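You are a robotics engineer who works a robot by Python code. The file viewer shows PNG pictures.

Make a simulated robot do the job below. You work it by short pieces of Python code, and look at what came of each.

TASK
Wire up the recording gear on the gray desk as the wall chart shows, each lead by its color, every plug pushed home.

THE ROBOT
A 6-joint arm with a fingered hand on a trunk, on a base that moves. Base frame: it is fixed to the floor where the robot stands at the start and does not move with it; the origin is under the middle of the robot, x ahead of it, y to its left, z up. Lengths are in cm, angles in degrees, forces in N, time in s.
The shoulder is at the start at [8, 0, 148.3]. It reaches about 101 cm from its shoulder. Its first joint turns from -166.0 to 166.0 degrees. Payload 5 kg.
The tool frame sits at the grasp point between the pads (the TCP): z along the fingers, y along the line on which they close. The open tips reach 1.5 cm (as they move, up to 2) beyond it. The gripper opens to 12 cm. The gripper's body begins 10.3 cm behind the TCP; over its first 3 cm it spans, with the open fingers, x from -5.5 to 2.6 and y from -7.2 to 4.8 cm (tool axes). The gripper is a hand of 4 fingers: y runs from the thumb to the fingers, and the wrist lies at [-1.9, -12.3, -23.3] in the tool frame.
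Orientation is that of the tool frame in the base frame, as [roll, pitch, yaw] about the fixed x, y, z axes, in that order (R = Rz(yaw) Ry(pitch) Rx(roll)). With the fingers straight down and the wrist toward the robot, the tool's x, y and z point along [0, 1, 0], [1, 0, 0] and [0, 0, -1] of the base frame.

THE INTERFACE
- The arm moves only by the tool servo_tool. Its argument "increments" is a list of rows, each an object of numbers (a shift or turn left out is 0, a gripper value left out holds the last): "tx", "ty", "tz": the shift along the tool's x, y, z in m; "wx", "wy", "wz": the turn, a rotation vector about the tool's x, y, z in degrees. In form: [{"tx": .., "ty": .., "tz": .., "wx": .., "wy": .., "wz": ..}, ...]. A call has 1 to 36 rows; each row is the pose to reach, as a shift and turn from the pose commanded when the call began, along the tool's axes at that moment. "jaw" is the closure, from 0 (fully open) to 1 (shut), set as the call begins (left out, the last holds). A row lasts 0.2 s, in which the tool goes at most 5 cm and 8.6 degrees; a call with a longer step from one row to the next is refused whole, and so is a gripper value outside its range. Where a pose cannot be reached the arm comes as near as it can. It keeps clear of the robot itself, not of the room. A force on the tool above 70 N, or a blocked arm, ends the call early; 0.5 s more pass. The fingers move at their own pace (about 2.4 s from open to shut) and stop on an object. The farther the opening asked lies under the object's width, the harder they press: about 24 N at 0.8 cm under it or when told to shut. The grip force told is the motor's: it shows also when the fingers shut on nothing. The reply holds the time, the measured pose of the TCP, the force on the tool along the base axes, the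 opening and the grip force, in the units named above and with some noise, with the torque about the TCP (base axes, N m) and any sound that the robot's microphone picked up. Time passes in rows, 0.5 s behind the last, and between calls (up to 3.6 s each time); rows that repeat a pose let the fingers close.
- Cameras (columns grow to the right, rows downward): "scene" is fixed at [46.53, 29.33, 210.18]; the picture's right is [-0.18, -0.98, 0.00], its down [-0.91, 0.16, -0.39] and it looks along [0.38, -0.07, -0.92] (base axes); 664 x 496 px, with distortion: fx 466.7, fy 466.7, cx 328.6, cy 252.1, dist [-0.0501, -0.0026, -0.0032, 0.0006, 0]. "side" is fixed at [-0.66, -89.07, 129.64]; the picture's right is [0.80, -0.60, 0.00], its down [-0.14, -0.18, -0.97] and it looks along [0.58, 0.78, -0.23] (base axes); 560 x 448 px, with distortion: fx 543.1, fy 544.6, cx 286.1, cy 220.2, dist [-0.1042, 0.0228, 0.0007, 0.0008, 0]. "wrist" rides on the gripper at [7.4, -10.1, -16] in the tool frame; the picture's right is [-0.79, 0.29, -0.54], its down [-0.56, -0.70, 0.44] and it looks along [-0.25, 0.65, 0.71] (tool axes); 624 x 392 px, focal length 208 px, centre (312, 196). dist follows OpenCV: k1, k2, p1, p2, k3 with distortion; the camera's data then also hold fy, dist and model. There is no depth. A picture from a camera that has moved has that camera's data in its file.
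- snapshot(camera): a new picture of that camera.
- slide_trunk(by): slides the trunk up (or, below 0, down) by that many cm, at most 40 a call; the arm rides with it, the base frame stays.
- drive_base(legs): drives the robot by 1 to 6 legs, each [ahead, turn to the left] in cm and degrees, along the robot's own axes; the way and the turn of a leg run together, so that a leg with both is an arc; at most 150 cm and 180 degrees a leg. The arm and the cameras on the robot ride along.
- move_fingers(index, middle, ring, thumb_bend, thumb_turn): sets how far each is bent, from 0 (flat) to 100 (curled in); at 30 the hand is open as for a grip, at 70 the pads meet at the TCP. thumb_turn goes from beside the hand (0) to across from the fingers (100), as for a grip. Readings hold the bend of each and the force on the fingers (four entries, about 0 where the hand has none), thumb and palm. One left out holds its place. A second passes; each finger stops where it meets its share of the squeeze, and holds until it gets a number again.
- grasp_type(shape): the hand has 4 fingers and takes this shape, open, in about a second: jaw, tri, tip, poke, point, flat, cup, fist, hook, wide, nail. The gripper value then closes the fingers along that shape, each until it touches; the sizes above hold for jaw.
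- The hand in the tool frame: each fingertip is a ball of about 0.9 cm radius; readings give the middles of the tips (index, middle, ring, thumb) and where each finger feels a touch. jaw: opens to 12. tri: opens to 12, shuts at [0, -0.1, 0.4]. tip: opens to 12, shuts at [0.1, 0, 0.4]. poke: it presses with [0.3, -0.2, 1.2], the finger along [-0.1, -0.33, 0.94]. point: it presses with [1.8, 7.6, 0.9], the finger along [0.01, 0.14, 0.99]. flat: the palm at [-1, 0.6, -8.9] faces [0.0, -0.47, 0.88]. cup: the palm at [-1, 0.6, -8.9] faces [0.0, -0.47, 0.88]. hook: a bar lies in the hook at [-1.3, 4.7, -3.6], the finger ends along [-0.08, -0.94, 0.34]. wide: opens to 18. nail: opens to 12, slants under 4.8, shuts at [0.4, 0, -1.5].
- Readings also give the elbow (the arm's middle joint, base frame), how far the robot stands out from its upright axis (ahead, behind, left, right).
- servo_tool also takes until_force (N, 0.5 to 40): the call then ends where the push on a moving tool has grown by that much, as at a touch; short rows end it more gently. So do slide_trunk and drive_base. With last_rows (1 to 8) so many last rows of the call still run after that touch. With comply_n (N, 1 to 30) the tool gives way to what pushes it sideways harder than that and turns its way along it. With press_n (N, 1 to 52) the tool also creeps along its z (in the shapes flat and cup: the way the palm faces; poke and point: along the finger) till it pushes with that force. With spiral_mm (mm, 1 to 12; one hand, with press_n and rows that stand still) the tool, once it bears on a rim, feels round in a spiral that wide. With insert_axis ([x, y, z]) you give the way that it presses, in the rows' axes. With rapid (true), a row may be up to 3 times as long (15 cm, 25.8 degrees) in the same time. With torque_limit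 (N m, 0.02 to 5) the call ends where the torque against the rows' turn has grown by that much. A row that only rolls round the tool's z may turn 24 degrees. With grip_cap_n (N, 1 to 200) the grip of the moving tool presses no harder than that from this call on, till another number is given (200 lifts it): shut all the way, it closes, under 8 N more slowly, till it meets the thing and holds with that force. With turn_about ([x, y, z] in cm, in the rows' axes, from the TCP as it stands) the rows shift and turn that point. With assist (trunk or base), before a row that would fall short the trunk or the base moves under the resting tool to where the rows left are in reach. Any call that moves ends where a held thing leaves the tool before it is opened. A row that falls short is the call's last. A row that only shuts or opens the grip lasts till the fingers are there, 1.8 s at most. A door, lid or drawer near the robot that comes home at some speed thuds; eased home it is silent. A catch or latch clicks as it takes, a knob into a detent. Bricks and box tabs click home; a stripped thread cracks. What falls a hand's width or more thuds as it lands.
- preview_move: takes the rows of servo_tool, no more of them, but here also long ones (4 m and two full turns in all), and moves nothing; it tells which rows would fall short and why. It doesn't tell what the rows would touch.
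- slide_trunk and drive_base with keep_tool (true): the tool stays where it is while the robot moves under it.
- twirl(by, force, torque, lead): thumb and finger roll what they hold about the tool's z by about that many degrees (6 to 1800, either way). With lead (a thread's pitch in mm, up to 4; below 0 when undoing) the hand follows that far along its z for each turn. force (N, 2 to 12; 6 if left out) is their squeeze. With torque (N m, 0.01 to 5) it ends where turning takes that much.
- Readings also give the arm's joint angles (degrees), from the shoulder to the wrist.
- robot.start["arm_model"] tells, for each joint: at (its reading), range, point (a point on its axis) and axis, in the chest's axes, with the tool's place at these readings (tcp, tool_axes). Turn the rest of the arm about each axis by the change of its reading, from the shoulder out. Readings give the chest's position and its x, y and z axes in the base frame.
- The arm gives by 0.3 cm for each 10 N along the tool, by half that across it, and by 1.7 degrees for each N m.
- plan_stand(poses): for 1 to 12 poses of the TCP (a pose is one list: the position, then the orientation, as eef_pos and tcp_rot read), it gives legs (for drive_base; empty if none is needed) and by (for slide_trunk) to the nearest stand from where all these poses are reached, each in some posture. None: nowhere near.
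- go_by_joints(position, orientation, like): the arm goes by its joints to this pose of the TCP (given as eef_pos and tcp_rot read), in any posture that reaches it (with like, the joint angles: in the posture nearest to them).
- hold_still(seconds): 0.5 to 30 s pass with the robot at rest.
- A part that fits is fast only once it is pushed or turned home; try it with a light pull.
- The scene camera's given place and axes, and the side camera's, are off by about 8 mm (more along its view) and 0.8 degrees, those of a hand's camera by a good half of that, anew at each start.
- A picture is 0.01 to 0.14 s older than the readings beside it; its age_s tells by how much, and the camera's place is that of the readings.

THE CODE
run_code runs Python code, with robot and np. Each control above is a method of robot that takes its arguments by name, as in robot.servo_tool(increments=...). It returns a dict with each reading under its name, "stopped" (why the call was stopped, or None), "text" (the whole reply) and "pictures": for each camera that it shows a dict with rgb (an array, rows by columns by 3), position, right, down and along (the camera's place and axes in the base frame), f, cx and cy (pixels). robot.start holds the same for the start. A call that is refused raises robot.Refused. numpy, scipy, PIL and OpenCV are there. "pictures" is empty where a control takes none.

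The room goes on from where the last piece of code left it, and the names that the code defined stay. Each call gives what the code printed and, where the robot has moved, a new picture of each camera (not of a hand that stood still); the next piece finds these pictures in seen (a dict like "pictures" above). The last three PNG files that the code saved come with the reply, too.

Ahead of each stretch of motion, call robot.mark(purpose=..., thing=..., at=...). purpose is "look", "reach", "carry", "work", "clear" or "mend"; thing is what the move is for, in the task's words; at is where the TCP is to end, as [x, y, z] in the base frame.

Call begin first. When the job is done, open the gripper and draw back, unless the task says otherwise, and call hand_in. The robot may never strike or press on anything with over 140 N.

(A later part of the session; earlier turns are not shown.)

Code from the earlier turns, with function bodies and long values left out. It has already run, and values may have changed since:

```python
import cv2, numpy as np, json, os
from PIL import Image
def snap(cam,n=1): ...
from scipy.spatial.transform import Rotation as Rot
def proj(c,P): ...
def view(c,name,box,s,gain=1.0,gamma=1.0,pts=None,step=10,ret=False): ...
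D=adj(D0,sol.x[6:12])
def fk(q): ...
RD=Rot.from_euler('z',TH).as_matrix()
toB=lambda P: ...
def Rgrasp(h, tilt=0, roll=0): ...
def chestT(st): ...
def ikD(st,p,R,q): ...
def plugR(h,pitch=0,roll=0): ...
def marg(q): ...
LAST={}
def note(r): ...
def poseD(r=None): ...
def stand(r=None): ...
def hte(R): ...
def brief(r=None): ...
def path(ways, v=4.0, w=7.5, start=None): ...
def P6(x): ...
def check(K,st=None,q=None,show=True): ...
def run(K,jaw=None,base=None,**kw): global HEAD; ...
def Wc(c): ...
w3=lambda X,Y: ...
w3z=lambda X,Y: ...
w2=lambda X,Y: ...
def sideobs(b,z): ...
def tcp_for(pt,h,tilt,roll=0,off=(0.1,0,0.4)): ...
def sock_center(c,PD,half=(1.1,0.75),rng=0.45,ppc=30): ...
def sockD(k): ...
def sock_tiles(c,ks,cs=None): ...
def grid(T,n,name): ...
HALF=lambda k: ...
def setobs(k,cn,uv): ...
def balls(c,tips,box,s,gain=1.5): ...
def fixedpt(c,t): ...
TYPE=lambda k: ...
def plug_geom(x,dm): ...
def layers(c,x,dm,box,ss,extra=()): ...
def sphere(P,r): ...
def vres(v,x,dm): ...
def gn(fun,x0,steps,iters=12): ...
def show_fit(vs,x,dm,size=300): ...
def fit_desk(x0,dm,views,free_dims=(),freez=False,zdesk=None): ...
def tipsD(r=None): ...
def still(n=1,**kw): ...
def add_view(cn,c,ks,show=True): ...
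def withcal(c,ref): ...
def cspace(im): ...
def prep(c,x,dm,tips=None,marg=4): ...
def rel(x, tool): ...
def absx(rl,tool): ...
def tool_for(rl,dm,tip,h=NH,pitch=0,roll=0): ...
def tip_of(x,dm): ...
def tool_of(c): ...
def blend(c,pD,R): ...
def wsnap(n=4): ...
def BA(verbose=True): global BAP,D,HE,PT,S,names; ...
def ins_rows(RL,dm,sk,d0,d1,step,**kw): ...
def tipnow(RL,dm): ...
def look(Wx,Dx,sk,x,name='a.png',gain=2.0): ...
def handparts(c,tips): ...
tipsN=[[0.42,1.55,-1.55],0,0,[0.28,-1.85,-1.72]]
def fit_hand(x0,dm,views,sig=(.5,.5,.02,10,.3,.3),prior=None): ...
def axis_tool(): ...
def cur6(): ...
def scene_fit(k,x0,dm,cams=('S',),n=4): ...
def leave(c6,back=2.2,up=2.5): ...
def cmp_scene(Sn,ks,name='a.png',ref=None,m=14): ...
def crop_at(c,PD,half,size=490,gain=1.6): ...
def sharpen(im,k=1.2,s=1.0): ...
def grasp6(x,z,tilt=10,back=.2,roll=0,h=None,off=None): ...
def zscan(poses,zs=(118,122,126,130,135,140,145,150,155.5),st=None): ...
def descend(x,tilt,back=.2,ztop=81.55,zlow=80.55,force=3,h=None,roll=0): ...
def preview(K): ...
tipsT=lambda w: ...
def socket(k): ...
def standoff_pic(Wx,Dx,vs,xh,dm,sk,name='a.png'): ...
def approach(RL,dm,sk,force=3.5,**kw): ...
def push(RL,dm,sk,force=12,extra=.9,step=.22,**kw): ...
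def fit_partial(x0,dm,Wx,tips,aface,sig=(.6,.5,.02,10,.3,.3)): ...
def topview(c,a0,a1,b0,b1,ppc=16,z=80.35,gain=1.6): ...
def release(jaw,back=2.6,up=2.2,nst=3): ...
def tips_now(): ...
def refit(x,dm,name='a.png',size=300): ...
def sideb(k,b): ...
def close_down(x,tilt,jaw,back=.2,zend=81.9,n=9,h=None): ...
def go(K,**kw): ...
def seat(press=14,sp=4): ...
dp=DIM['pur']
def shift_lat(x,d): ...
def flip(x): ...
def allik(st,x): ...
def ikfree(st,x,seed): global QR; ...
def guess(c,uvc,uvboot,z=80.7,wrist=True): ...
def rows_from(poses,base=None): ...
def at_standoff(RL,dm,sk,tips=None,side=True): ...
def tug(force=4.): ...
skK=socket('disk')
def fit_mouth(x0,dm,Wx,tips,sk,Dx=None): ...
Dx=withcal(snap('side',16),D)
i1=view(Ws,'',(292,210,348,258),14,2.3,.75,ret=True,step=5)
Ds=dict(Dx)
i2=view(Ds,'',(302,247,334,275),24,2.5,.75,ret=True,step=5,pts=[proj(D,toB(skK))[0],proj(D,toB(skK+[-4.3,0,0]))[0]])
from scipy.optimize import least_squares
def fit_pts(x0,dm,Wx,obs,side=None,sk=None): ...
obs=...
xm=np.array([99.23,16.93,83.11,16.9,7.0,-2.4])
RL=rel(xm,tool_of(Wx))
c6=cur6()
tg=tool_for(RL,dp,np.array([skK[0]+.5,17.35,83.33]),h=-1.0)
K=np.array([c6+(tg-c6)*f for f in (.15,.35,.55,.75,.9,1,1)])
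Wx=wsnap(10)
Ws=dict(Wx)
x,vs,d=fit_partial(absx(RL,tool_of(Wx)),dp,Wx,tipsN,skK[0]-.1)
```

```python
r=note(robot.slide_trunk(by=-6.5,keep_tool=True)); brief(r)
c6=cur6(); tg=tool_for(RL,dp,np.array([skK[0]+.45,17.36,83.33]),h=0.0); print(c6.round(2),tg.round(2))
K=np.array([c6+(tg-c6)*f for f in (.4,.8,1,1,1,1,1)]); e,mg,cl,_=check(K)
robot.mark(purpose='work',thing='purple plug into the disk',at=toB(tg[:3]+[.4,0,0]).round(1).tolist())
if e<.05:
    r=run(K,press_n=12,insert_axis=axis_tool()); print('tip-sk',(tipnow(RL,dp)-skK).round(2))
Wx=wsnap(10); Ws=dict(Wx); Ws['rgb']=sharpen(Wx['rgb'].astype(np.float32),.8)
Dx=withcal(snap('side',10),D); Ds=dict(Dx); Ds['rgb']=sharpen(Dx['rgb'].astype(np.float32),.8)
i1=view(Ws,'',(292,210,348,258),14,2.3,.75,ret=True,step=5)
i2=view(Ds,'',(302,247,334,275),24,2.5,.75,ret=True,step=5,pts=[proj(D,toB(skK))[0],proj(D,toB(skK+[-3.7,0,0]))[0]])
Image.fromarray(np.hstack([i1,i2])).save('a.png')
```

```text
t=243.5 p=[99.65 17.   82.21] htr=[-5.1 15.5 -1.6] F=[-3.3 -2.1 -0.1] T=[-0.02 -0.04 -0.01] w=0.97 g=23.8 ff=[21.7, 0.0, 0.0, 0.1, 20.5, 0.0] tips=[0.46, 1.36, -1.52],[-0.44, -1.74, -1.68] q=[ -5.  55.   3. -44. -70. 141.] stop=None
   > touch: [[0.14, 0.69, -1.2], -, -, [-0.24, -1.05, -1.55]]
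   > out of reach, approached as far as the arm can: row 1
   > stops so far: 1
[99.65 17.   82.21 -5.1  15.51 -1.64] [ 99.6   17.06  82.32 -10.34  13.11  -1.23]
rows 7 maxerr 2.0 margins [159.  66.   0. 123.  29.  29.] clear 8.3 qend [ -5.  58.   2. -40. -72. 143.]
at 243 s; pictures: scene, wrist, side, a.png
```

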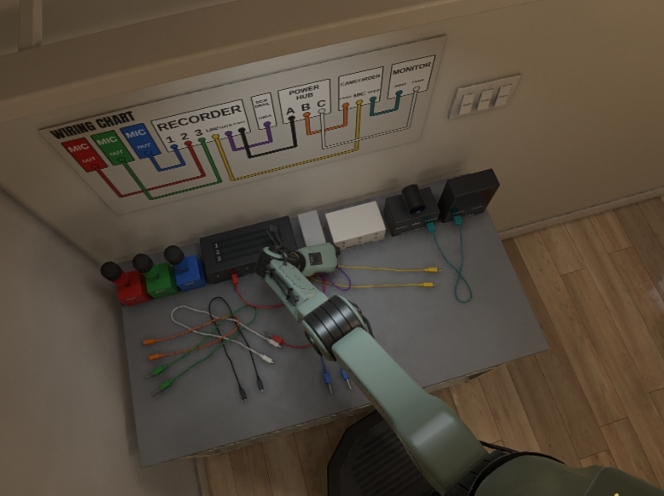

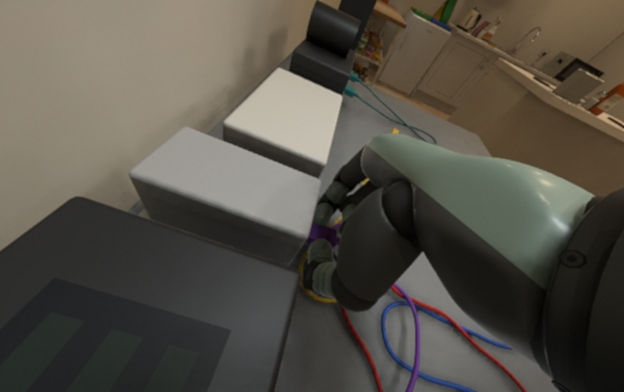

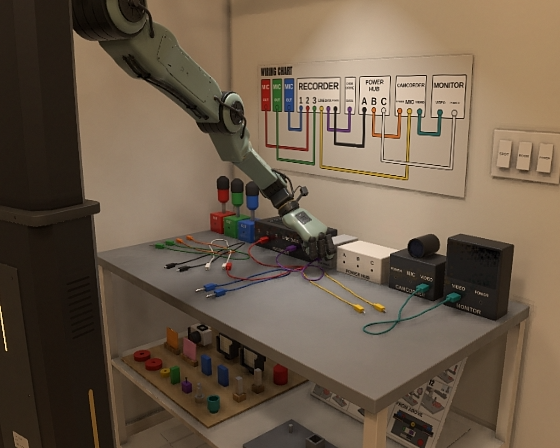

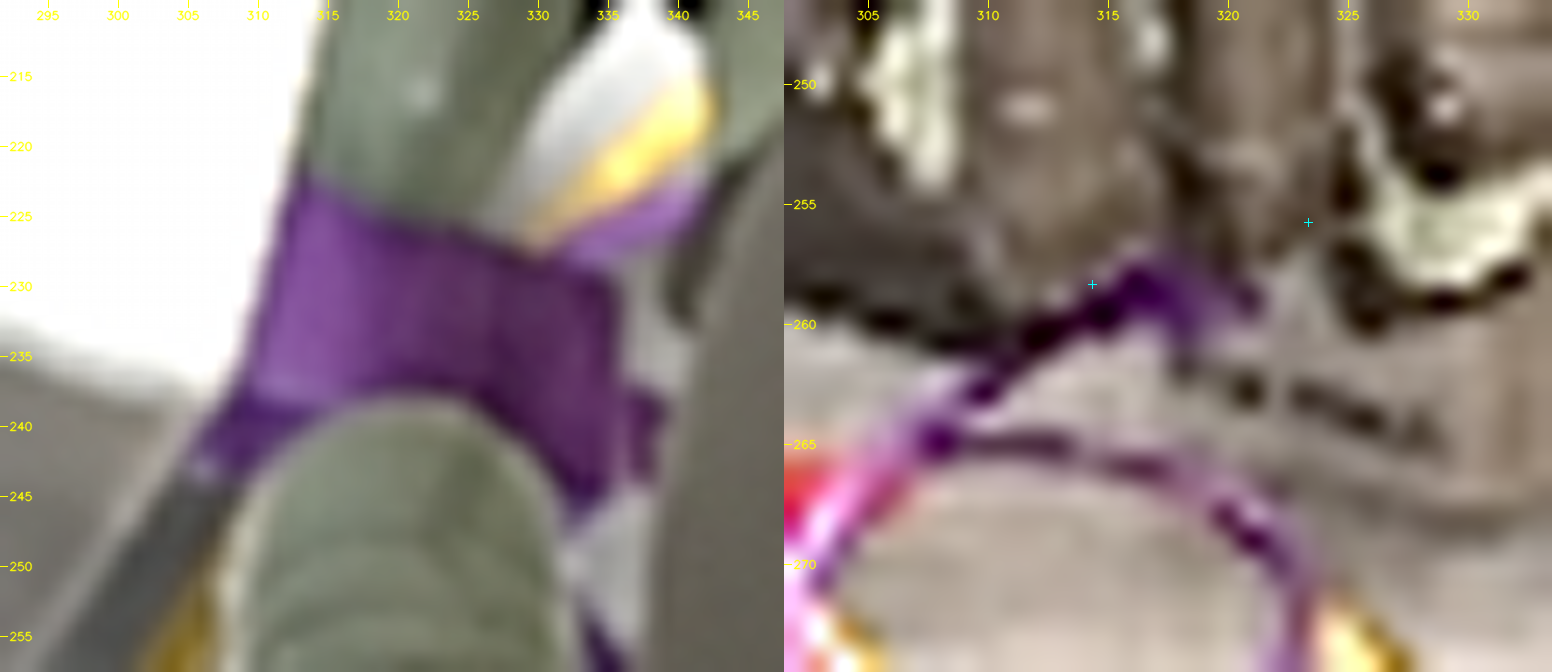

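```python
print(LAST['text']); print(stand())
c6=cur6()
def about(c6,pt,dh=0,dt=0,dr=0,d=(0,0,0)):
    p,R=P6(c6); R2=Rgrasp(c6[3]+dh,c6[4]+dt,c6[5]+dr); off=R.T@(np.array(pt)-p)
    return np.r_[np.array(pt)+d-R2@off,c6[3]+dh,c6[4]+dt,c6[5]+dr]
pc=absx(RL,poseD())[:3]; print(pc)
K=np.array([about(c6,pc,0,1.5),about(c6,pc,0,3)]); check(K); preview(K)
```

```text
time_s: 243.5
eef_pos: [97.58, 26.39, 82.21]
tcp_rot: [178.3, -15.5, 0.8]
ft_force: [-3.1, -2.4, -0.1]
wrist_torque: [-0.02, -0.04, -0.01]
gripper_width: 0.97
gripper_force: 23.8
shape: nail
bend: [74.0, 100.0, 100.0, 48.0, 100.0]
finger forces: [21.7, 0.0, 0.0, 0.1, 20.5, 0.0]
fingertips: [[0.46, 1.36, -1.52], [-1.1, -0.34, -6.88], [-3.29, -0.43, -7.76], [-0.44, -1.74, -1.68]]
touch: [[0.14, 0.69, -1.2], -, -, [-0.24, -1.05, -1.55]]
joint angles: [-5.3, 54.6, 0.0, 2.8, -43.9, -70.5, 141.3]
elbow: [65.75, 27.42, 125.17]
out of reach, approached as far as the arm can: row 1
trunk travel left (down, up): [-73.6, 10.4]
robot x, y, heading: [26.9, 8.66, 21.0]
stands out: [81.1, 29.6, 33.8, 33.8]
chest position: [26.61, 8.74, 145.83]
chest axes: [[0.9325, 0.3613, 0.0005], [-0.3613, 0.9325, 0.0001], [-0.0005, -0.0003, 1.0]]
stops so far: 1
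(np.float64(27.31980802864571), np.float64(6.173150676757008), np.float64(15.729012268016648), np.float64(145.83))
[99.08058729 17.26196792 83.19772939]
rows 2 maxerr 103.62 margins [146.   0.   0.  94.   4.   0.] clear 23.6 qend [ -18.  124.    2.  -61. -101.  172.]
preview: every row is in reach
fingertips at the last pose, as now bent (base frame): [[97.8, 25.2, 83.9], [94.5, 26.9, 88.4], [92.2, 27.0, 88.6], [96.9, 28.2, 83.7]]
at 243 s; pictures: scene, wrist, side
```

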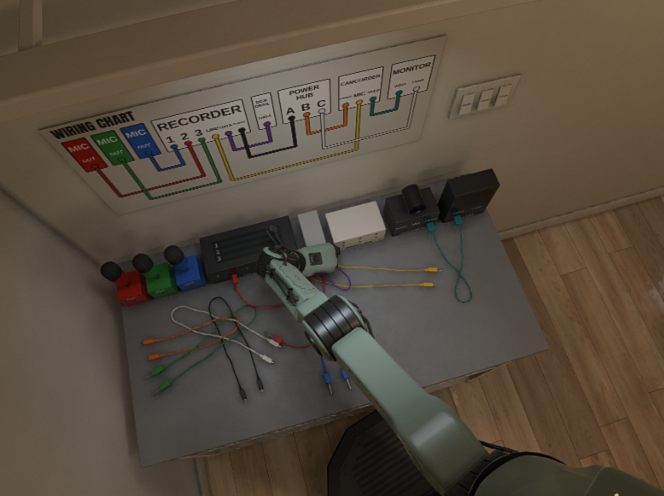

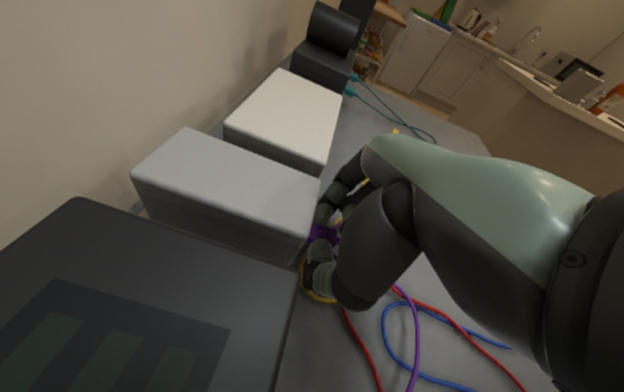

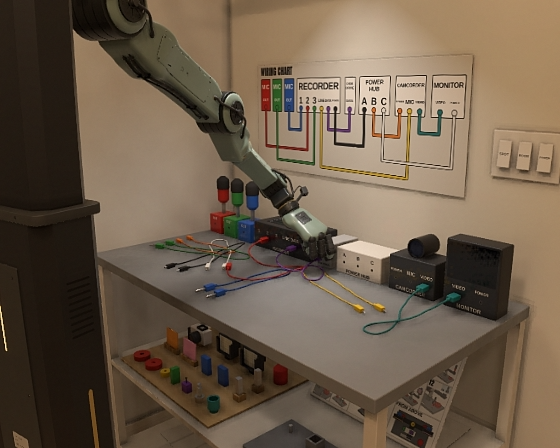

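```python
r=run(K)
r=note(robot.slide_trunk(by=-6.5,keep_tool=True)); brief(r); print(stand())
c6=cur6(); tg=tool_for(RL,dp,np.array([skK[0]+.45,17.36,83.33]),h=0.5,pitch=1); print(c6.round(2),tg.round(2))
K=np.array([c6+(tg-c6)*f for f in (.4,.8,1,1,1,1,1)]); e,mg,cl,_=check(K)
if e<.05:
    r=run(K,press_n=12,insert_axis=axis_tool()); print('tip-sk',(tipnow(RL,dp)-skK).round(2))
def closeup(sk,name='a.png'):
    Wx=wsnap(10); Ws=dict(Wx); Ws['rgb']=sharpen(Wx['rgb'].astype(np.float32),.8)
    Dx=withcal(snap('side',10),D); Ds=dict(Dx); Ds['rgb']=sharpen(Dx['rgb'].astype(np.float32),.8)
    i1=view(Ws,'',(288,208,344,256),12,2.3,.75,ret=True,step=5,pts=[proj(Wc(Wx),toB(sk))[0]])
    u=proj(D,toB(sk))[0].astype(int)
    i2=view(Ds,'',(u[0]-24,u[1]-12,u[0]+12,u[1]+20),18,2.5,.75,ret=True,step=5,pts=[proj(D,toB(sk))[0],proj(D,toB(sk+[-3.7,0,0]))[0]])
    Image.fromarray(np.hstack([i1,i2])).save(name); return Wx
Wx=closeup(skK)
```

```text
t=244.0 p=[99.77 17.01 82.25] htr=[-5.4 16.8 -1.9] F=[-7.5 -2.8 -0.6] T=[ 0.05 -0.07  0.03] w=1.03 g=24.0 ff=[22.5, 0.0, 0.1, 0.0, 20.0, 0.1] tips=[0.46, 1.36, -1.52],[-0.44, -1.74, -1.68] q=[ -6.  54.   3. -45. -70. 143.] stop=None
   > touch: [[0.2, 0.7, -1.28], -, -, [-0.15, -1.06, -1.37]]
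   > joints allow a turn about the tool's z of: [0.0, 0.0]
   > stops so far: 1
t=244.5 p=[99.72 17.11 82.03] htr=[-5.4 16.8 -1.9] F=[-7.8 -4.6  1.5] T=[ 0.08 -0.1  -0.01] w=1.03 g=24.1 ff=[23.3, 0.0, 0.1, 0.0, 20.2, 0.0] tips=[0.46, 1.36, -1.52],[-0.4, -1.75, -1.83] q=[ -6.  55.   2. -45. -70. 143.] stop=None
   > touch: [[0.14, 0.69, -1.16], -, -, [-0.19, -1.09, -1.46]]
   > out of reach, approached as far as the arm can: row 1
   > stops so far: 1
(np.float64(27.10555140078208), np.float64(6.2438196049822565), np.float64(15.723669745443768), np.float64(145.42))
[99.72 17.11 82.03 -5.43 16.81 -1.91] [99.62 17.05 82.29 -9.86 14.1  -1.06]
rows 7 maxerr 7.38 margins [159.  73.  10. 122.  36.  33.] clear 8.0 qend [ -5.  50.  16. -39. -79. 137.]
at 244 s; pictures: scene, wrist, side, a.png
```

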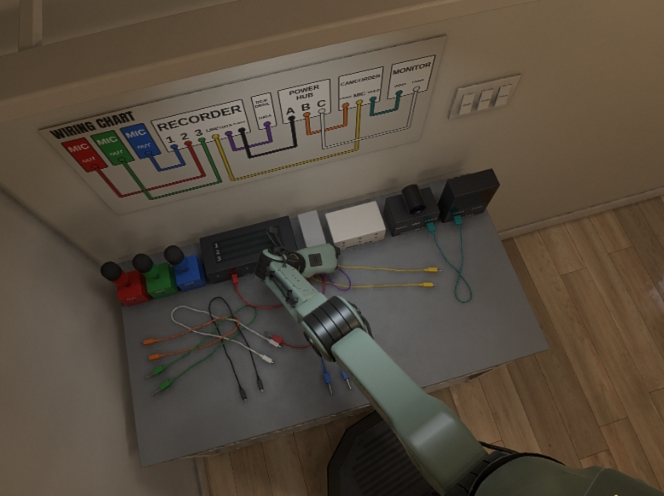

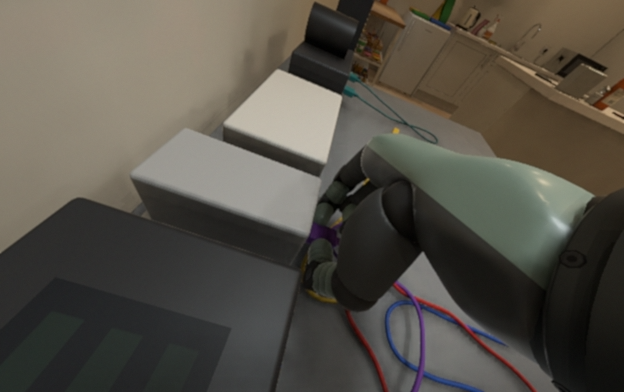

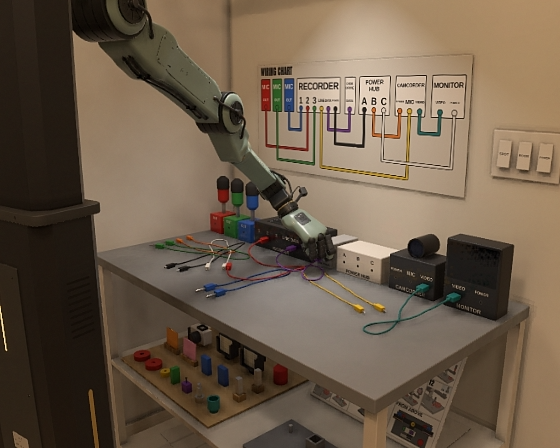

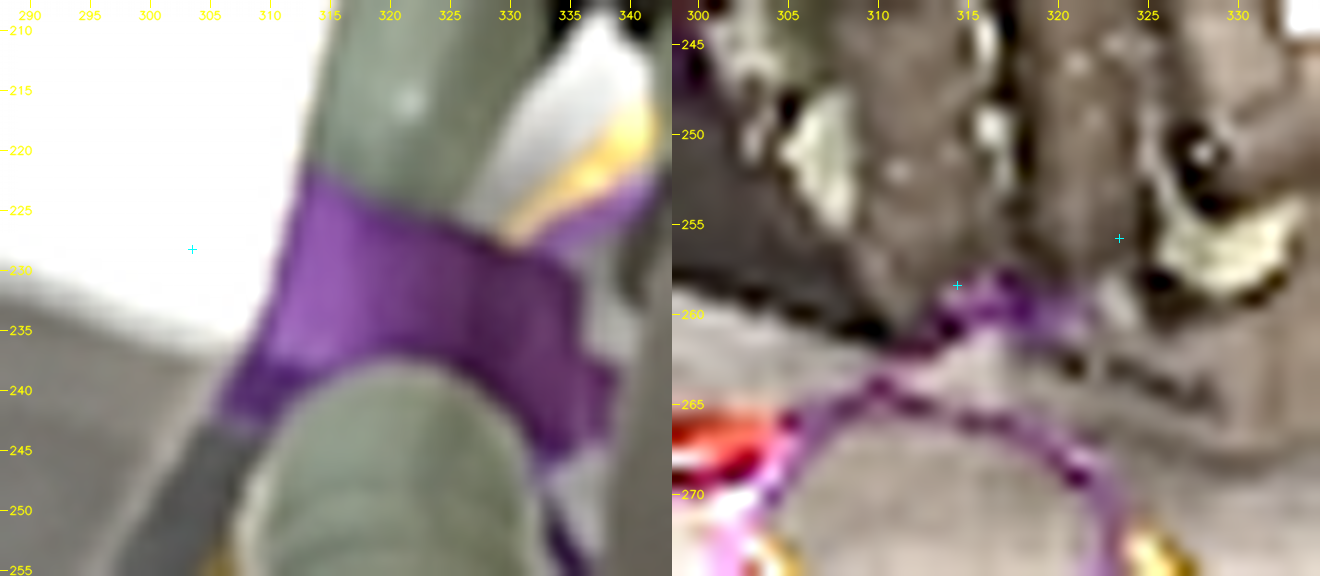

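```python
c6=cur6()
robot.mark(purpose='mend',thing='draw the purple plug back to bend the elbow',at=toB(c6[:3]+[-2,0,0]).round(1).tolist())
K=np.array([c6+[-d,0,.2*min(1,d/.5),0,0,0] for d in (.3,.7,1.2,1.7,2.1,2.3)])
r=run(K)
if LAST['joint angles'][3]>12:
    r=note(robot.slide_trunk(by=-6.5,keep_tool=True)); brief(r); print(stand())
Wx=closeup(skK)
```

```text
t=245.0 p=[99.71 17.14 82.02] htr=[-5.4 16.9 -1.9] F=[-4.1 -3.6  0.8] T=[ 0.03 -0.08 -0.07] w=1.03 g=23.7 ff=[24.0, 0.0, 0.0, 0.0, 20.3, 0.1] tips=[0.46, 1.36, -1.52],[-0.45, -1.7, -1.67] q=[ -6.  55.   0. -45. -69. 144.] stop=None
   > touch: [[0.18, 0.74, -1.15], -, -, [-0.25, -0.92, -1.43]]
   > out of reach, approached as far as the arm can: row 2 (row 2: joint 3 at its end (1 is at the shoulder); short by 0.6 cm and 0.0 degrees)
   > joints allow a turn about the tool's z of: [0.0, 0.0]
   > stops so far: 1
at 245 s; pictures: scene, wrist, side, a.png
```

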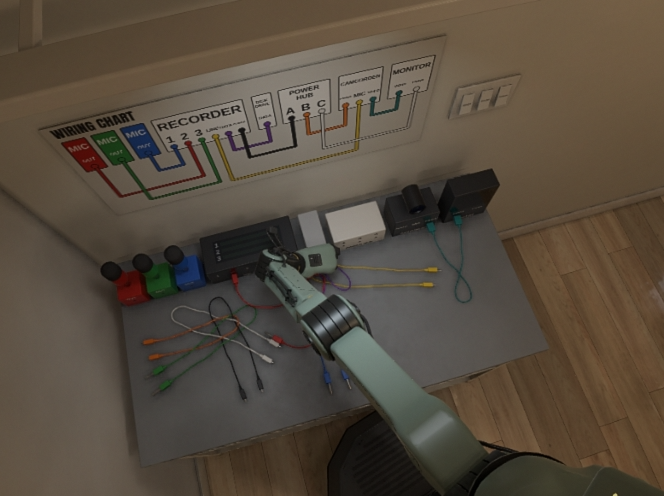

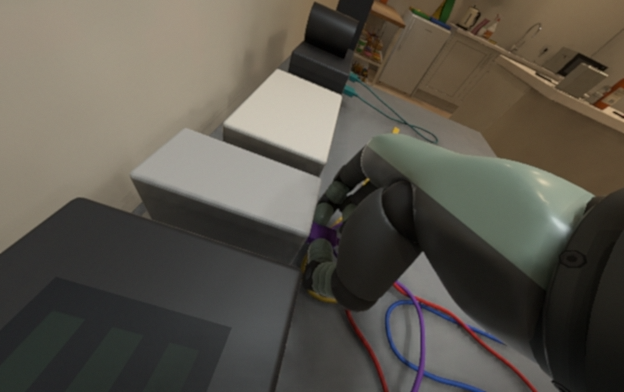

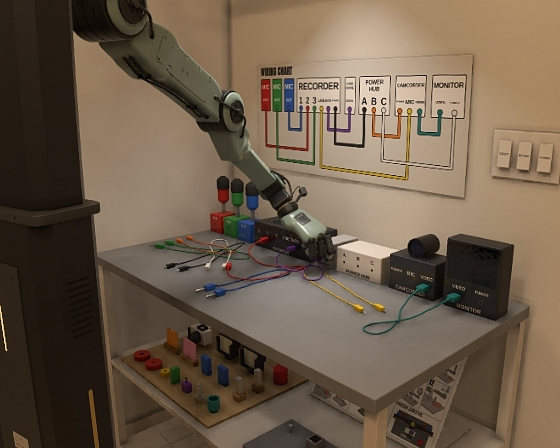

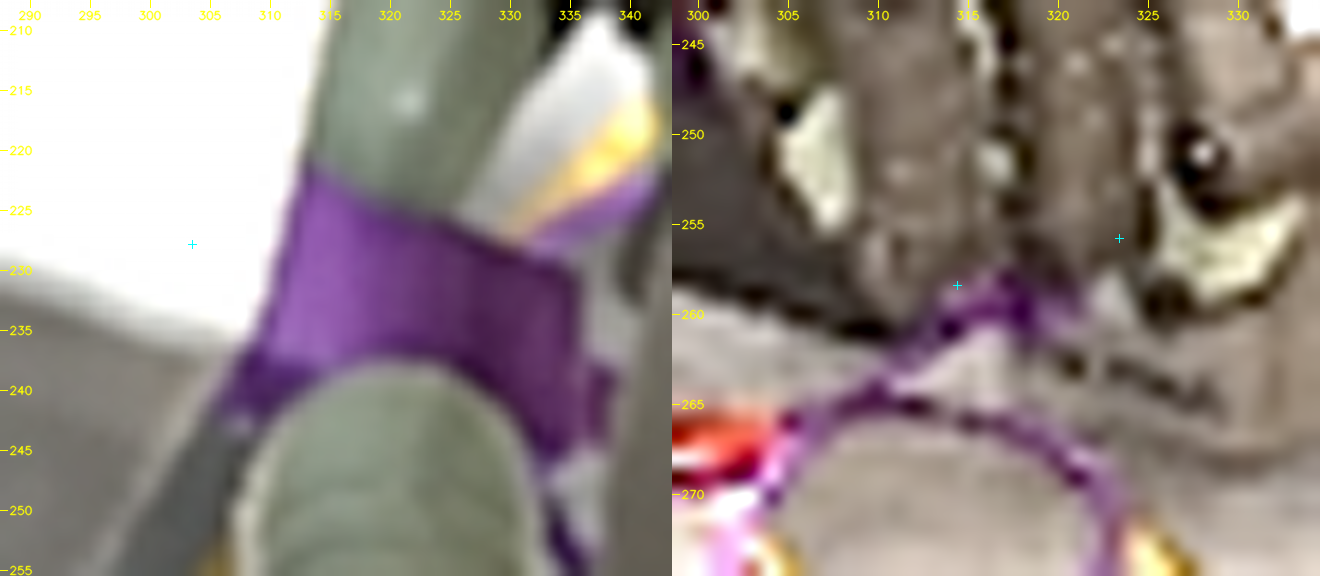

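```python
q0=np.array(LAST['joint angles'],float); st=stand(); cch,Rc=chestT(st)
def fkD(q,st=None):
    c,Rc=chestT(st or stand()); p,R,_,_=fk(q); return np.r_[Rc@p+c,hte(Rc@R)]
f0=fkD(q0); c6=cur6(); print(q0,f0.round(2),c6.round(2))
Ks=[];q=q0.copy(); idx=[0,1,4,5,6]
for d in (.3,.7,1.2,1.8,2.4,2.8):
    want=f0+[-d,0,.22*min(1,d/.4)+.1*d,0,0,0]
    def fun(v):
        qq=q.copy(); qq[idx]=v; qq[3]=1.5 if d>.5 else .7; e=fkD(qq)-want; return e*[10,10,10,.3,.3,.6]
    s=least_squares(fun,q[idx]); q[idx]=s.x; q[3]=1.5 if d>.5 else .7; Ks.append(c6+fkD(q)-f0)
Ks=np.array(Ks); print(Ks.round(2)); preview(Ks)
```

```text
[ -5.6  55.4   0.    0.5 -45.3 -69.2 144. ] [99.78 17.01 81.96 -5.34 16.85 -1.93] [99.71 17.14 82.02 -5.43 16.91 -1.91]
[[ 99.41  17.14  82.21  -6.16  16.26  -2.13]
 [ 99.01  17.14  82.31  -6.98  15.5   -2.39]
 [ 98.52  17.14  82.35  -7.79  14.74  -2.66]
 [ 97.92  17.14  82.41  -8.73  13.82  -2.98]
 [ 97.32  17.14  82.47  -9.65  12.9   -3.31]
 [ 96.92  17.14  82.51 -10.24  12.29  -3.54]]
preview: every row is in reach
fingertips at the last pose, as now bent (base frame): [[95.1, 25.1, 84.3], [92.6, 27.2, 89.1], [90.3, 27.6, 89.5], [94.4, 28.2, 84.1]]
at 245 s; pictures: scene, wrist, side
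```

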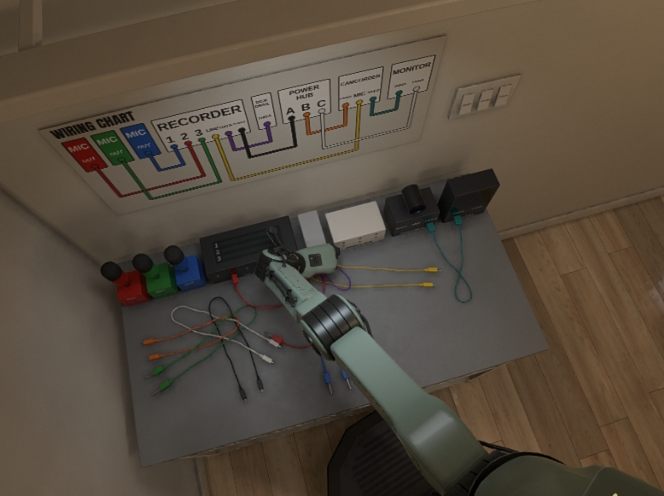

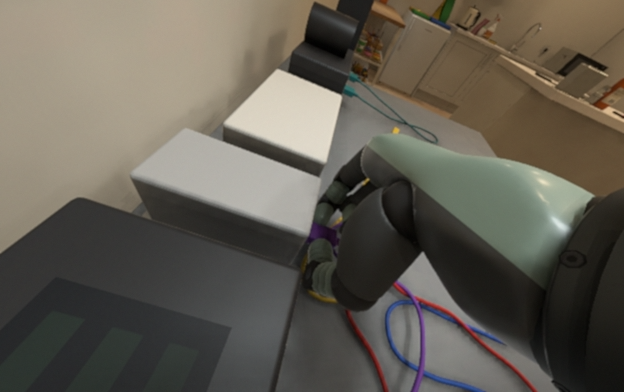

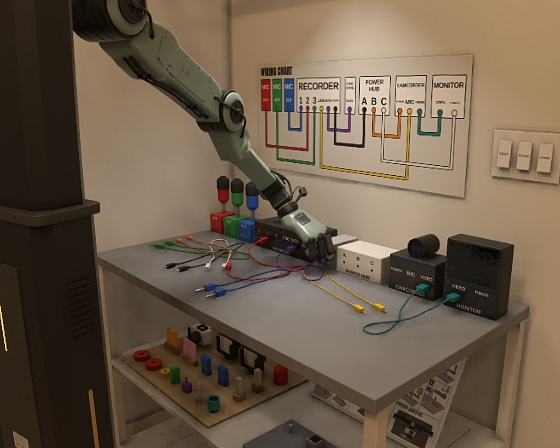

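```python
r=run(Ks,until_force=12)
Wx=closeup(skK)
```

```text
t=246.8 p=[97.17 17.38 82.58] htr=[-10.6  11.8  -3.7] F=[-0.6 -0.3  0.1] T=[ 0.03 -0.03  0.03] w=1.02 g=10.7 ff=[10.1, 0.0, 0.0, 0.0, 10.1, 0.0] tips=[0.52, 1.24, -1.48],[-0.26, -1.87, -1.63] q=[ -6.  54.   5. -40. -79. 142.] stop=None
   > touch: [[0.63, 0.62, -1.54], -, -, [-0.11, -1.1, -1.63]]
   > joints allow a turn about the tool's z of: [0.0, 0.0]
   > stops so far: 1
at 247 s; pictures: scene, wrist, side, a.png
```

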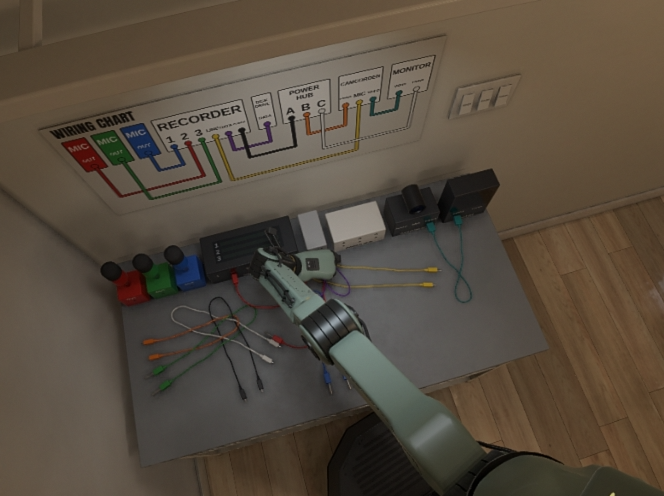

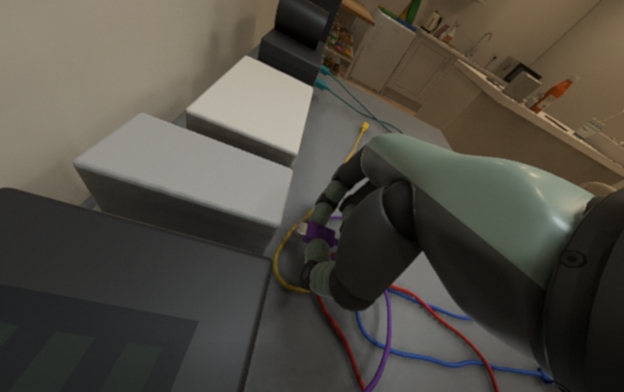

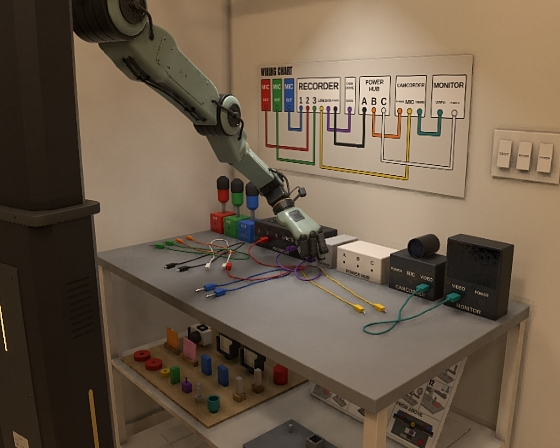

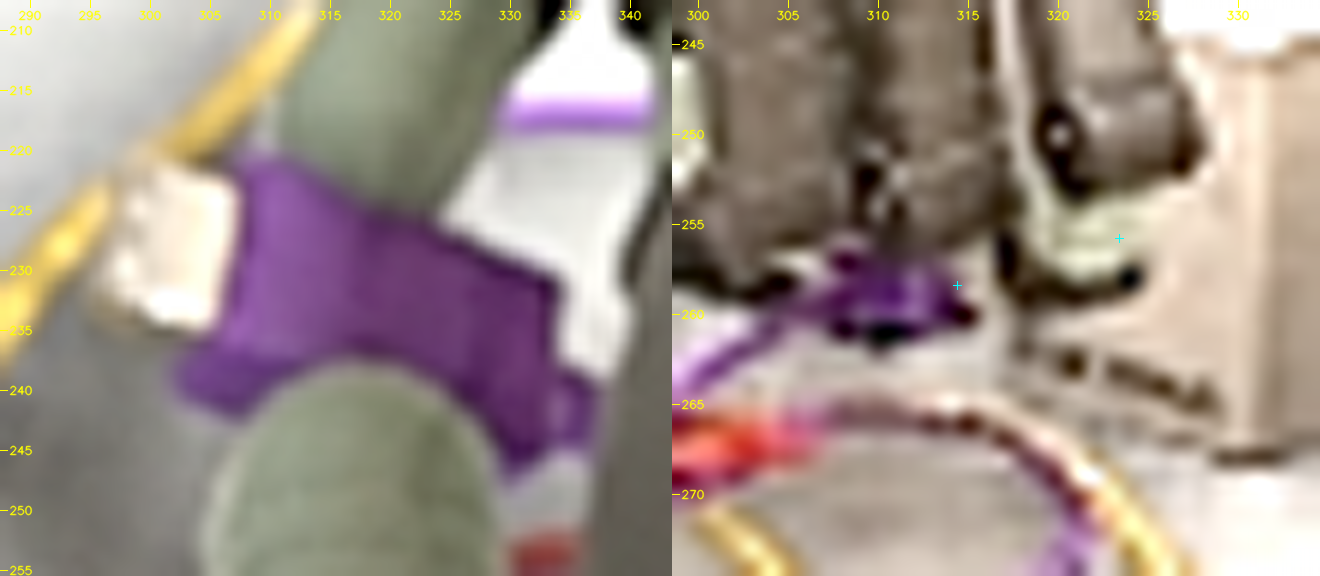

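```python
q0=np.array(LAST['joint angles'],float); st=stand(); print(st)
tg=np.array([96.3,17.2,82.7,-7,15,-1.5])
q1,e=ikD(st,*P6(tg),q0+[0,-15,0,30,0,-10,0]); print(q1.round(1),e)
print(np.array([fkD(q0+(q1-q0)*f) for f in np.linspace(0,1,6)]).round(1))
def baseposeof(x):
    p,R=P6(x); return toB(p).round(2).tolist(), Rot.from_matrix(RD@R).as_euler('xyz',degrees=True).round(2).tolist()
pos,ori=baseposeof(tg); print(pos,ori,baseposeof(cur6()),LAST['eef_pos'],LAST['tcp_rot'])
```

```text
(np.float64(27.210797970980675), np.float64(6.294050665705997), np.float64(15.729012268016648), np.float64(145.43))
[ -6.4  35.7   0.   43.3 -40.1 -88.7 128.5] 7.102315803751556e-05
[[ 97.   17.3  82.7 -10.6  12.   -3.7]
 [ 97.4  17.5  82.3  -9.8  12.6  -3.3]
 [ 97.5  17.5  82.1  -9.1  13.2  -2.9]
 [ 97.4  17.5  82.1  -8.4  13.8  -2.4]
 [ 97.   17.4  82.3  -7.7  14.4  -2. ]
 [ 96.3  17.2  82.7  -7.   15.   -1.5]]
[94.23, 26.27, 82.7] [178.45, -14.99, -1.15] ([95.08, 26.53, 82.58], [176.2, -11.8, -4.4]) [95.08, 26.53, 82.58] [176.2, -11.8, -4.4]
at 247 s; pictures: none, as the robot has not moved
```

```python
robot.mark(purpose='mend',thing='bend the elbow again, holding the purple plug',at=pos)
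try:
    r=note(robot.go_by_joints(position=pos,orientation=ori,like=q1.round(1).tolist())); brief(r)
except robot.Refused as ex: print('refused',ex)
if LAST['joint angles'][3]>20:
    r=note(robot.slide_trunk(by=139.5-stand()[3],keep_tool=True)); brief(r); print(stand())
Wx=closeup(skK)
```

```text
t=249.1 p=[96.39 17.24 82.66] htr=[-7.  15.2 -1.7] F=[0.2 0.9 0. ] T=[0.   0.   0.03] w=1.07 g=10.6 ff=[10.2, 0.0, 0.0, 0.0, 10.1, 0.0] tips=[0.52, 1.24, -1.48],[-0.26, -1.87, -1.63] q=[ -7.  35.  44. -40. -89. 128.] stop=None
   > touch: [[0.51, 0.83, -1.49], -, -, [-0.08, -1.05, -1.71]]
   > stops so far: 1
t=250.7 p=[96.37 17.24 82.66] htr=[-7.  15.2 -1.7] F=[-0.7 -0.5 -0.1] T=[0.   0.01 0.  ] w=1.07 g=10.8 ff=[10.1, 0.0, 0.0, 0.1, 10.0, 0.0] tips=[0.52, 1.24, -1.48],[-0.26, -1.87, -1.63] q=[ -7.  33.  58. -41. -98. 121.] stop=None
   > touch: [[0.51, 0.71, -1.55], -, -, [-0.13, -1.04, -1.7]]
   > stops so far: 1
(np.float64(27.308903463349516), np.float64(6.164145652842492), np.float64(15.731082363101189), np.float64(139.74))
at 251 s; pictures: scene, wrist, side, a.png
```

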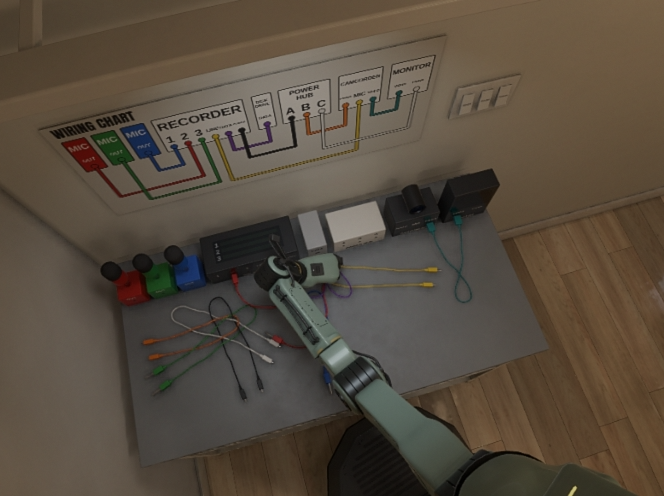

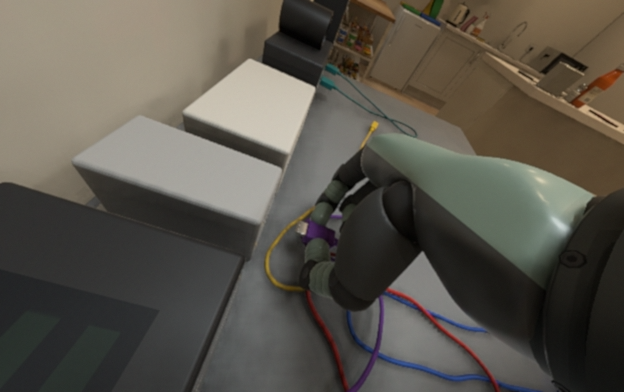

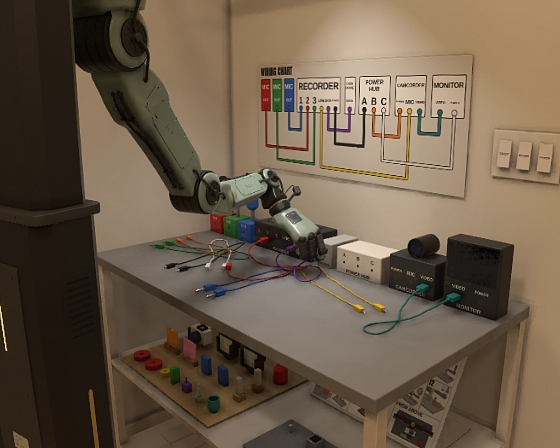

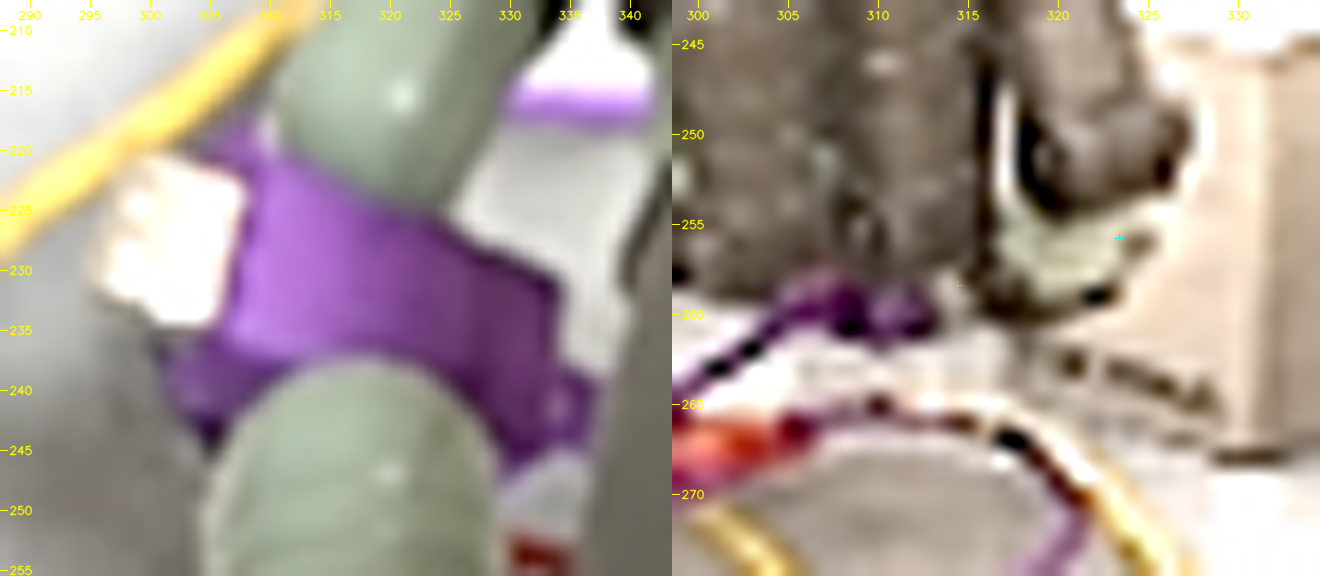

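```python
L=dp[0]; pe=1+2*dp[3]/L
obs=[((1,-1,1),(309.3,219.5)),((1,1,1),(305.5,236.4)),((1,1,-1),(301.5,240.6)),((-1,-1,1),(334.4,230.4)),((pe,-dp[4]/dp[1],dp[5]/dp[2]),(299.5,220)),((pe,dp[4]/dp[1],dp[5]/dp[2]),(295.5,231))]
x0=absx(RL,tool_of(Wx)); print('rigid',x0.round(2))
for sd in (None,(304.3,260)):
    xm,f=fit_pts(x0,dp,Wx,obs,sd,None); print(xm.round(2),f.round(1),'tip-sk',(tip_of(xm,dp)-skK).round(2),rel(xm,tool_of(Wx))[0].round(2))
xh,vs,c=fit_hand(x0,dp,[(Wx,tipsN)],sig=(.5,.5,.02,10,6,4)); print(xh.round(2),'tip-sk',(tip_of(xh,dp)-skK).round(2),rel(xh,tool_of(Wx))[0].round(2))
standoff_pic(Wx,snap('side',10),vs,xh,dp,skK)
```

```text
rigid [95.72 17.43 83.7   3.55  1.95 -0.8 ]
[95.89 17.46 83.72  1.02  6.95 -2.35] [-0.4  0.6 -0.  -0.3 -0.5 -0.7  0.6  0.2 -0.8 -0.2  1.   0.5 -0.3] tip-sk [-2.78  0.13  0.66] [-0.14 -0.23 -1.09]
[95.91 17.54 83.83  0.96  7.04 -1.76] [-0.4  0.5  0.1 -0.4 -0.5 -0.5  0.8  0.3 -0.9 -0.3  1.   0.5  0.8  0.1
 -0.2] tip-sk [-2.76  0.21  0.77] [-0.1  -0.31 -1.2 ]
[95.85 17.36 83.7   0.51  9.56 13.3 ] tip-sk [-2.84  0.01  0.74] [-0.17 -0.13 -1.08]
at 251 s; pictures: a.png
```

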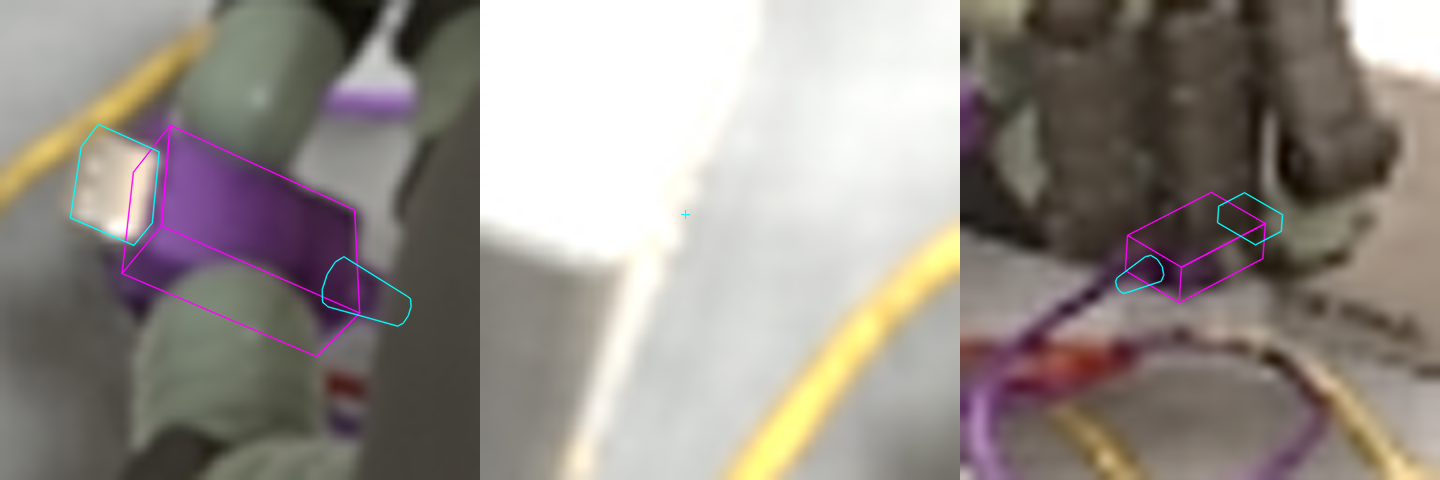

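```python
P=[]
for i in range(8):
    r=robot.snapshot(camera='wrist'); p=r['pictures']['wrist']; P.append(np.r_[tool_of(p)[0],hte(tool_of(p)[1])])
print(np.array(P).round(2)); print(cur6().round(2)); print(r.keys())
```

```text
[[96.15 17.05 82.76 -6.86 15.17 -1.68]
 [96.15 17.05 82.76 -6.86 15.17 -1.68]
 [96.15 17.05 82.76 -6.86 15.17 -1.68]
 [96.15 17.05 82.76 -6.86 15.17 -1.68]
 [96.15 17.05 82.76 -6.86 15.17 -1.68]
 [96.15 17.05 82.76 -6.86 15.17 -1.68]
 [96.15 17.05 82.76 -6.86 15.17 -1.68]
 [96.15 17.05 82.76 -6.86 15.17 -1.68]]
[96.37 17.24 82.66 -7.02 15.21 -1.74]
dict_keys(['stopped', 'text', 'taken', 'pictures'])
at 251 s; pictures: none, as the robot has not moved
```

```python
xh=np.array([95.9,17.48,83.75,1.0,3.5,-1.5]); RL=rel(xh,tool_of(Wx)); print(RL[0].round(2))
def enter(RL,dm,sk,base=None,force=3.5,**kw):
    base=base or poseD(); s=np.r_[base[0],hte(base[1])]; s[3]+=360*np.round((cur6()[3]-s[3])/360)
    ds=list(np.arange(-.45,.65,.13))+list(np.arange(.8,dm[3]+.35,.25))
    K=np.array([tool_for(RL,dm,sk+d*np.array([1,.004,0]),**kw) for d in ds]); K[:,3]+=360*np.round((s[3]-K[0,3])/360)
    K=np.vstack([path([K[0]],v=.7,w=2,start=s)[:-1],K]); e,mg,cl,qs=check(K)
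    if e>.05 or qs[:,3].min()<26: print('NOT RUN'); return
    r=run(K,base=base,until_force=force); print('tip-sk',(tipnow(RL,dm)-sk).round(2)); return r
skK2=np.array([skK[0],17.35,83.33])
robot.mark(purpose='work',thing='purple plug into the disk',at=toB(tool_for(RL,dp,skK+[.85,0,0])[:3]).round(1).tolist())
r=enter(RL,dp,skK2,tool_of(Wx))
Wx=closeup(skK)
```

```text
[-0.12 -0.25 -1.12]
rows 15 maxerr 0.0 margins [158.  80.  37. 124.  18.  49.] clear 7.7 qend [ -4.  44.  39. -38. -92. 123.]
t=253.6 p=[99.1  16.96 82.19] htr=[-7.7 11.3 -0.5] F=[ 0.3  0.5 -0.1] T=[-0.01 -0.02  0.04] w=1.03 g=18.5 ff=[16.8, 0.0, 0.0, 0.0, 16.7, 0.1] tips=[0.49, 1.32, -1.52],[-0.26, -1.87, -1.63] q=[ -4.  42.  43. -38. -94. 122.] stop=stopped in row 12: the force on the tool changed by as much as was asked; the commanded pose now lies on the row's line, as far along as the tool got
   > touch: [[0.35, 0.71, -1.22], -, -, [-0.2, -1.11, -1.44]]
   > joints allow a turn about the tool's z of: [10.0, -220.0]
   > stops so far: 1
   > stopped in row 12: the force on the tool changed by as much as was asked; the commanded pose now lies on the row's line, as far along as the tool got
tip-sk [ 0.14 -0.08 -0.07]
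at 254 s; pictures: scene, wrist, side, a.png
```

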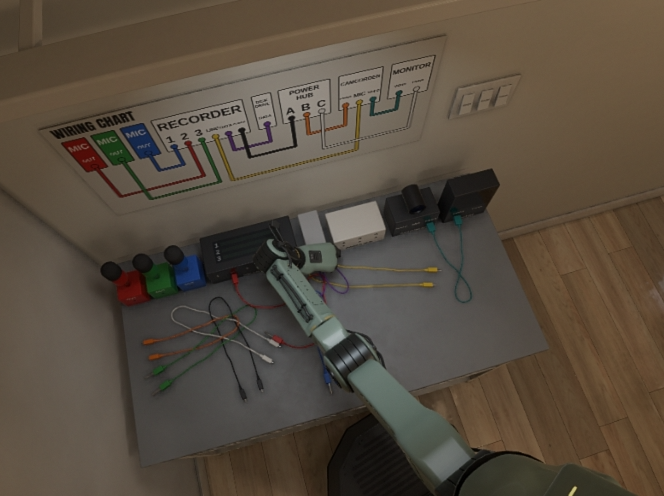

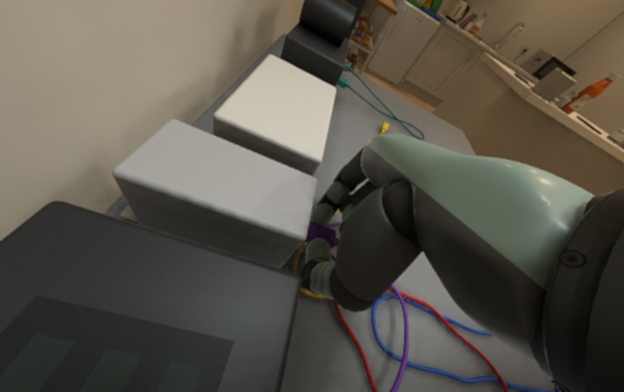

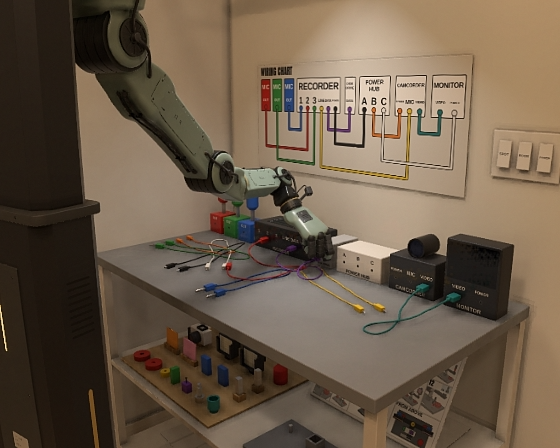

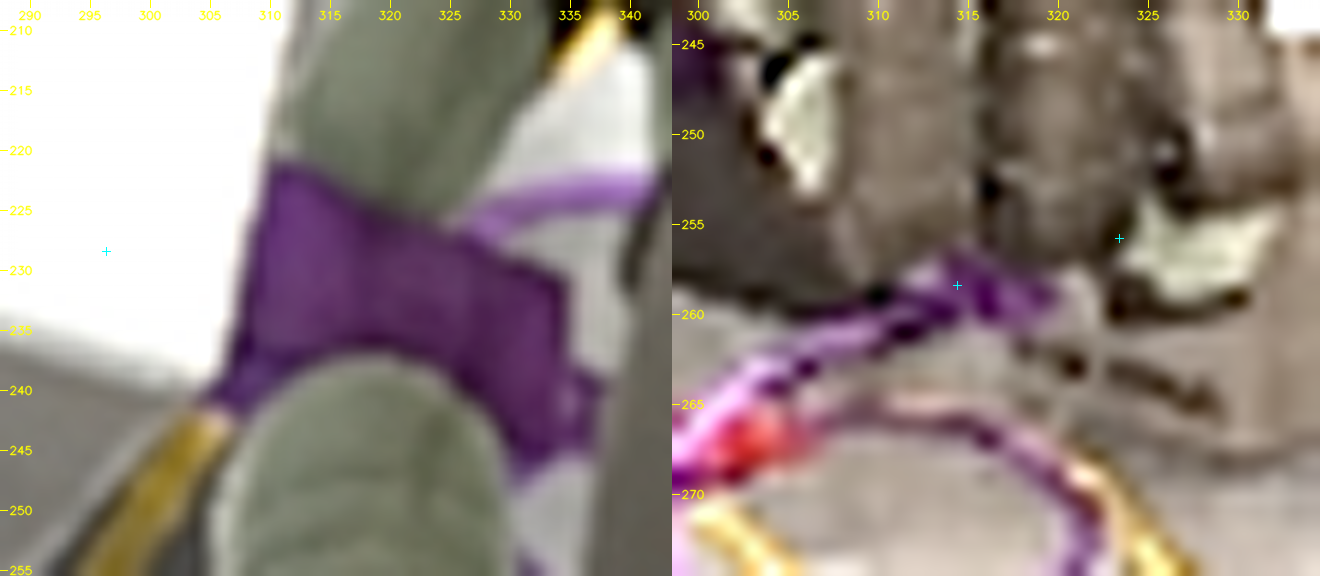

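```python
ok=seat(press=5,sp=3); print(ok,'tip-sk',(tipnow(RL,dp)-skK).round(2))
Wx=closeup(skK)
```

```text
t=266.7 p=[99.86 17.15 82.33] htr=[-7.4 14.3 -0.8] F=[-2.  -0.  -0.7] T=[-0.03 -0.08  0.01] w=0.91 g=24.2 ff=[22.0, 0.0, 0.1, 0.1, 21.7, 0.1] tips=[0.67, 1.36, -1.34],[-0.43, -1.72, -1.6] q=[ -5.  41.  43. -39. -92. 124.] stop=stopped in row 3: it sank and bears again, or is held from two sides; the commanded pose is now the measured one
   > mean force: [-3.11, -1.2, -0.08]
   > touch: [[0.09, 0.63, -0.87], -, -, [-0.09, -1.12, -1.25]]
   > joints allow a turn about the tool's z of: [20.0, -220.0]
   > the tool went since the first touch: [0.55, 0.07, 0.17]
   > stops so far: 1
   > stopped in row 3: it sank and bears again, or is held from two sides; the commanded pose is now the measured one
False tip-sk [0.85 0.11 0.16]
at 267 s; pictures: scene, wrist, side, a.png
```

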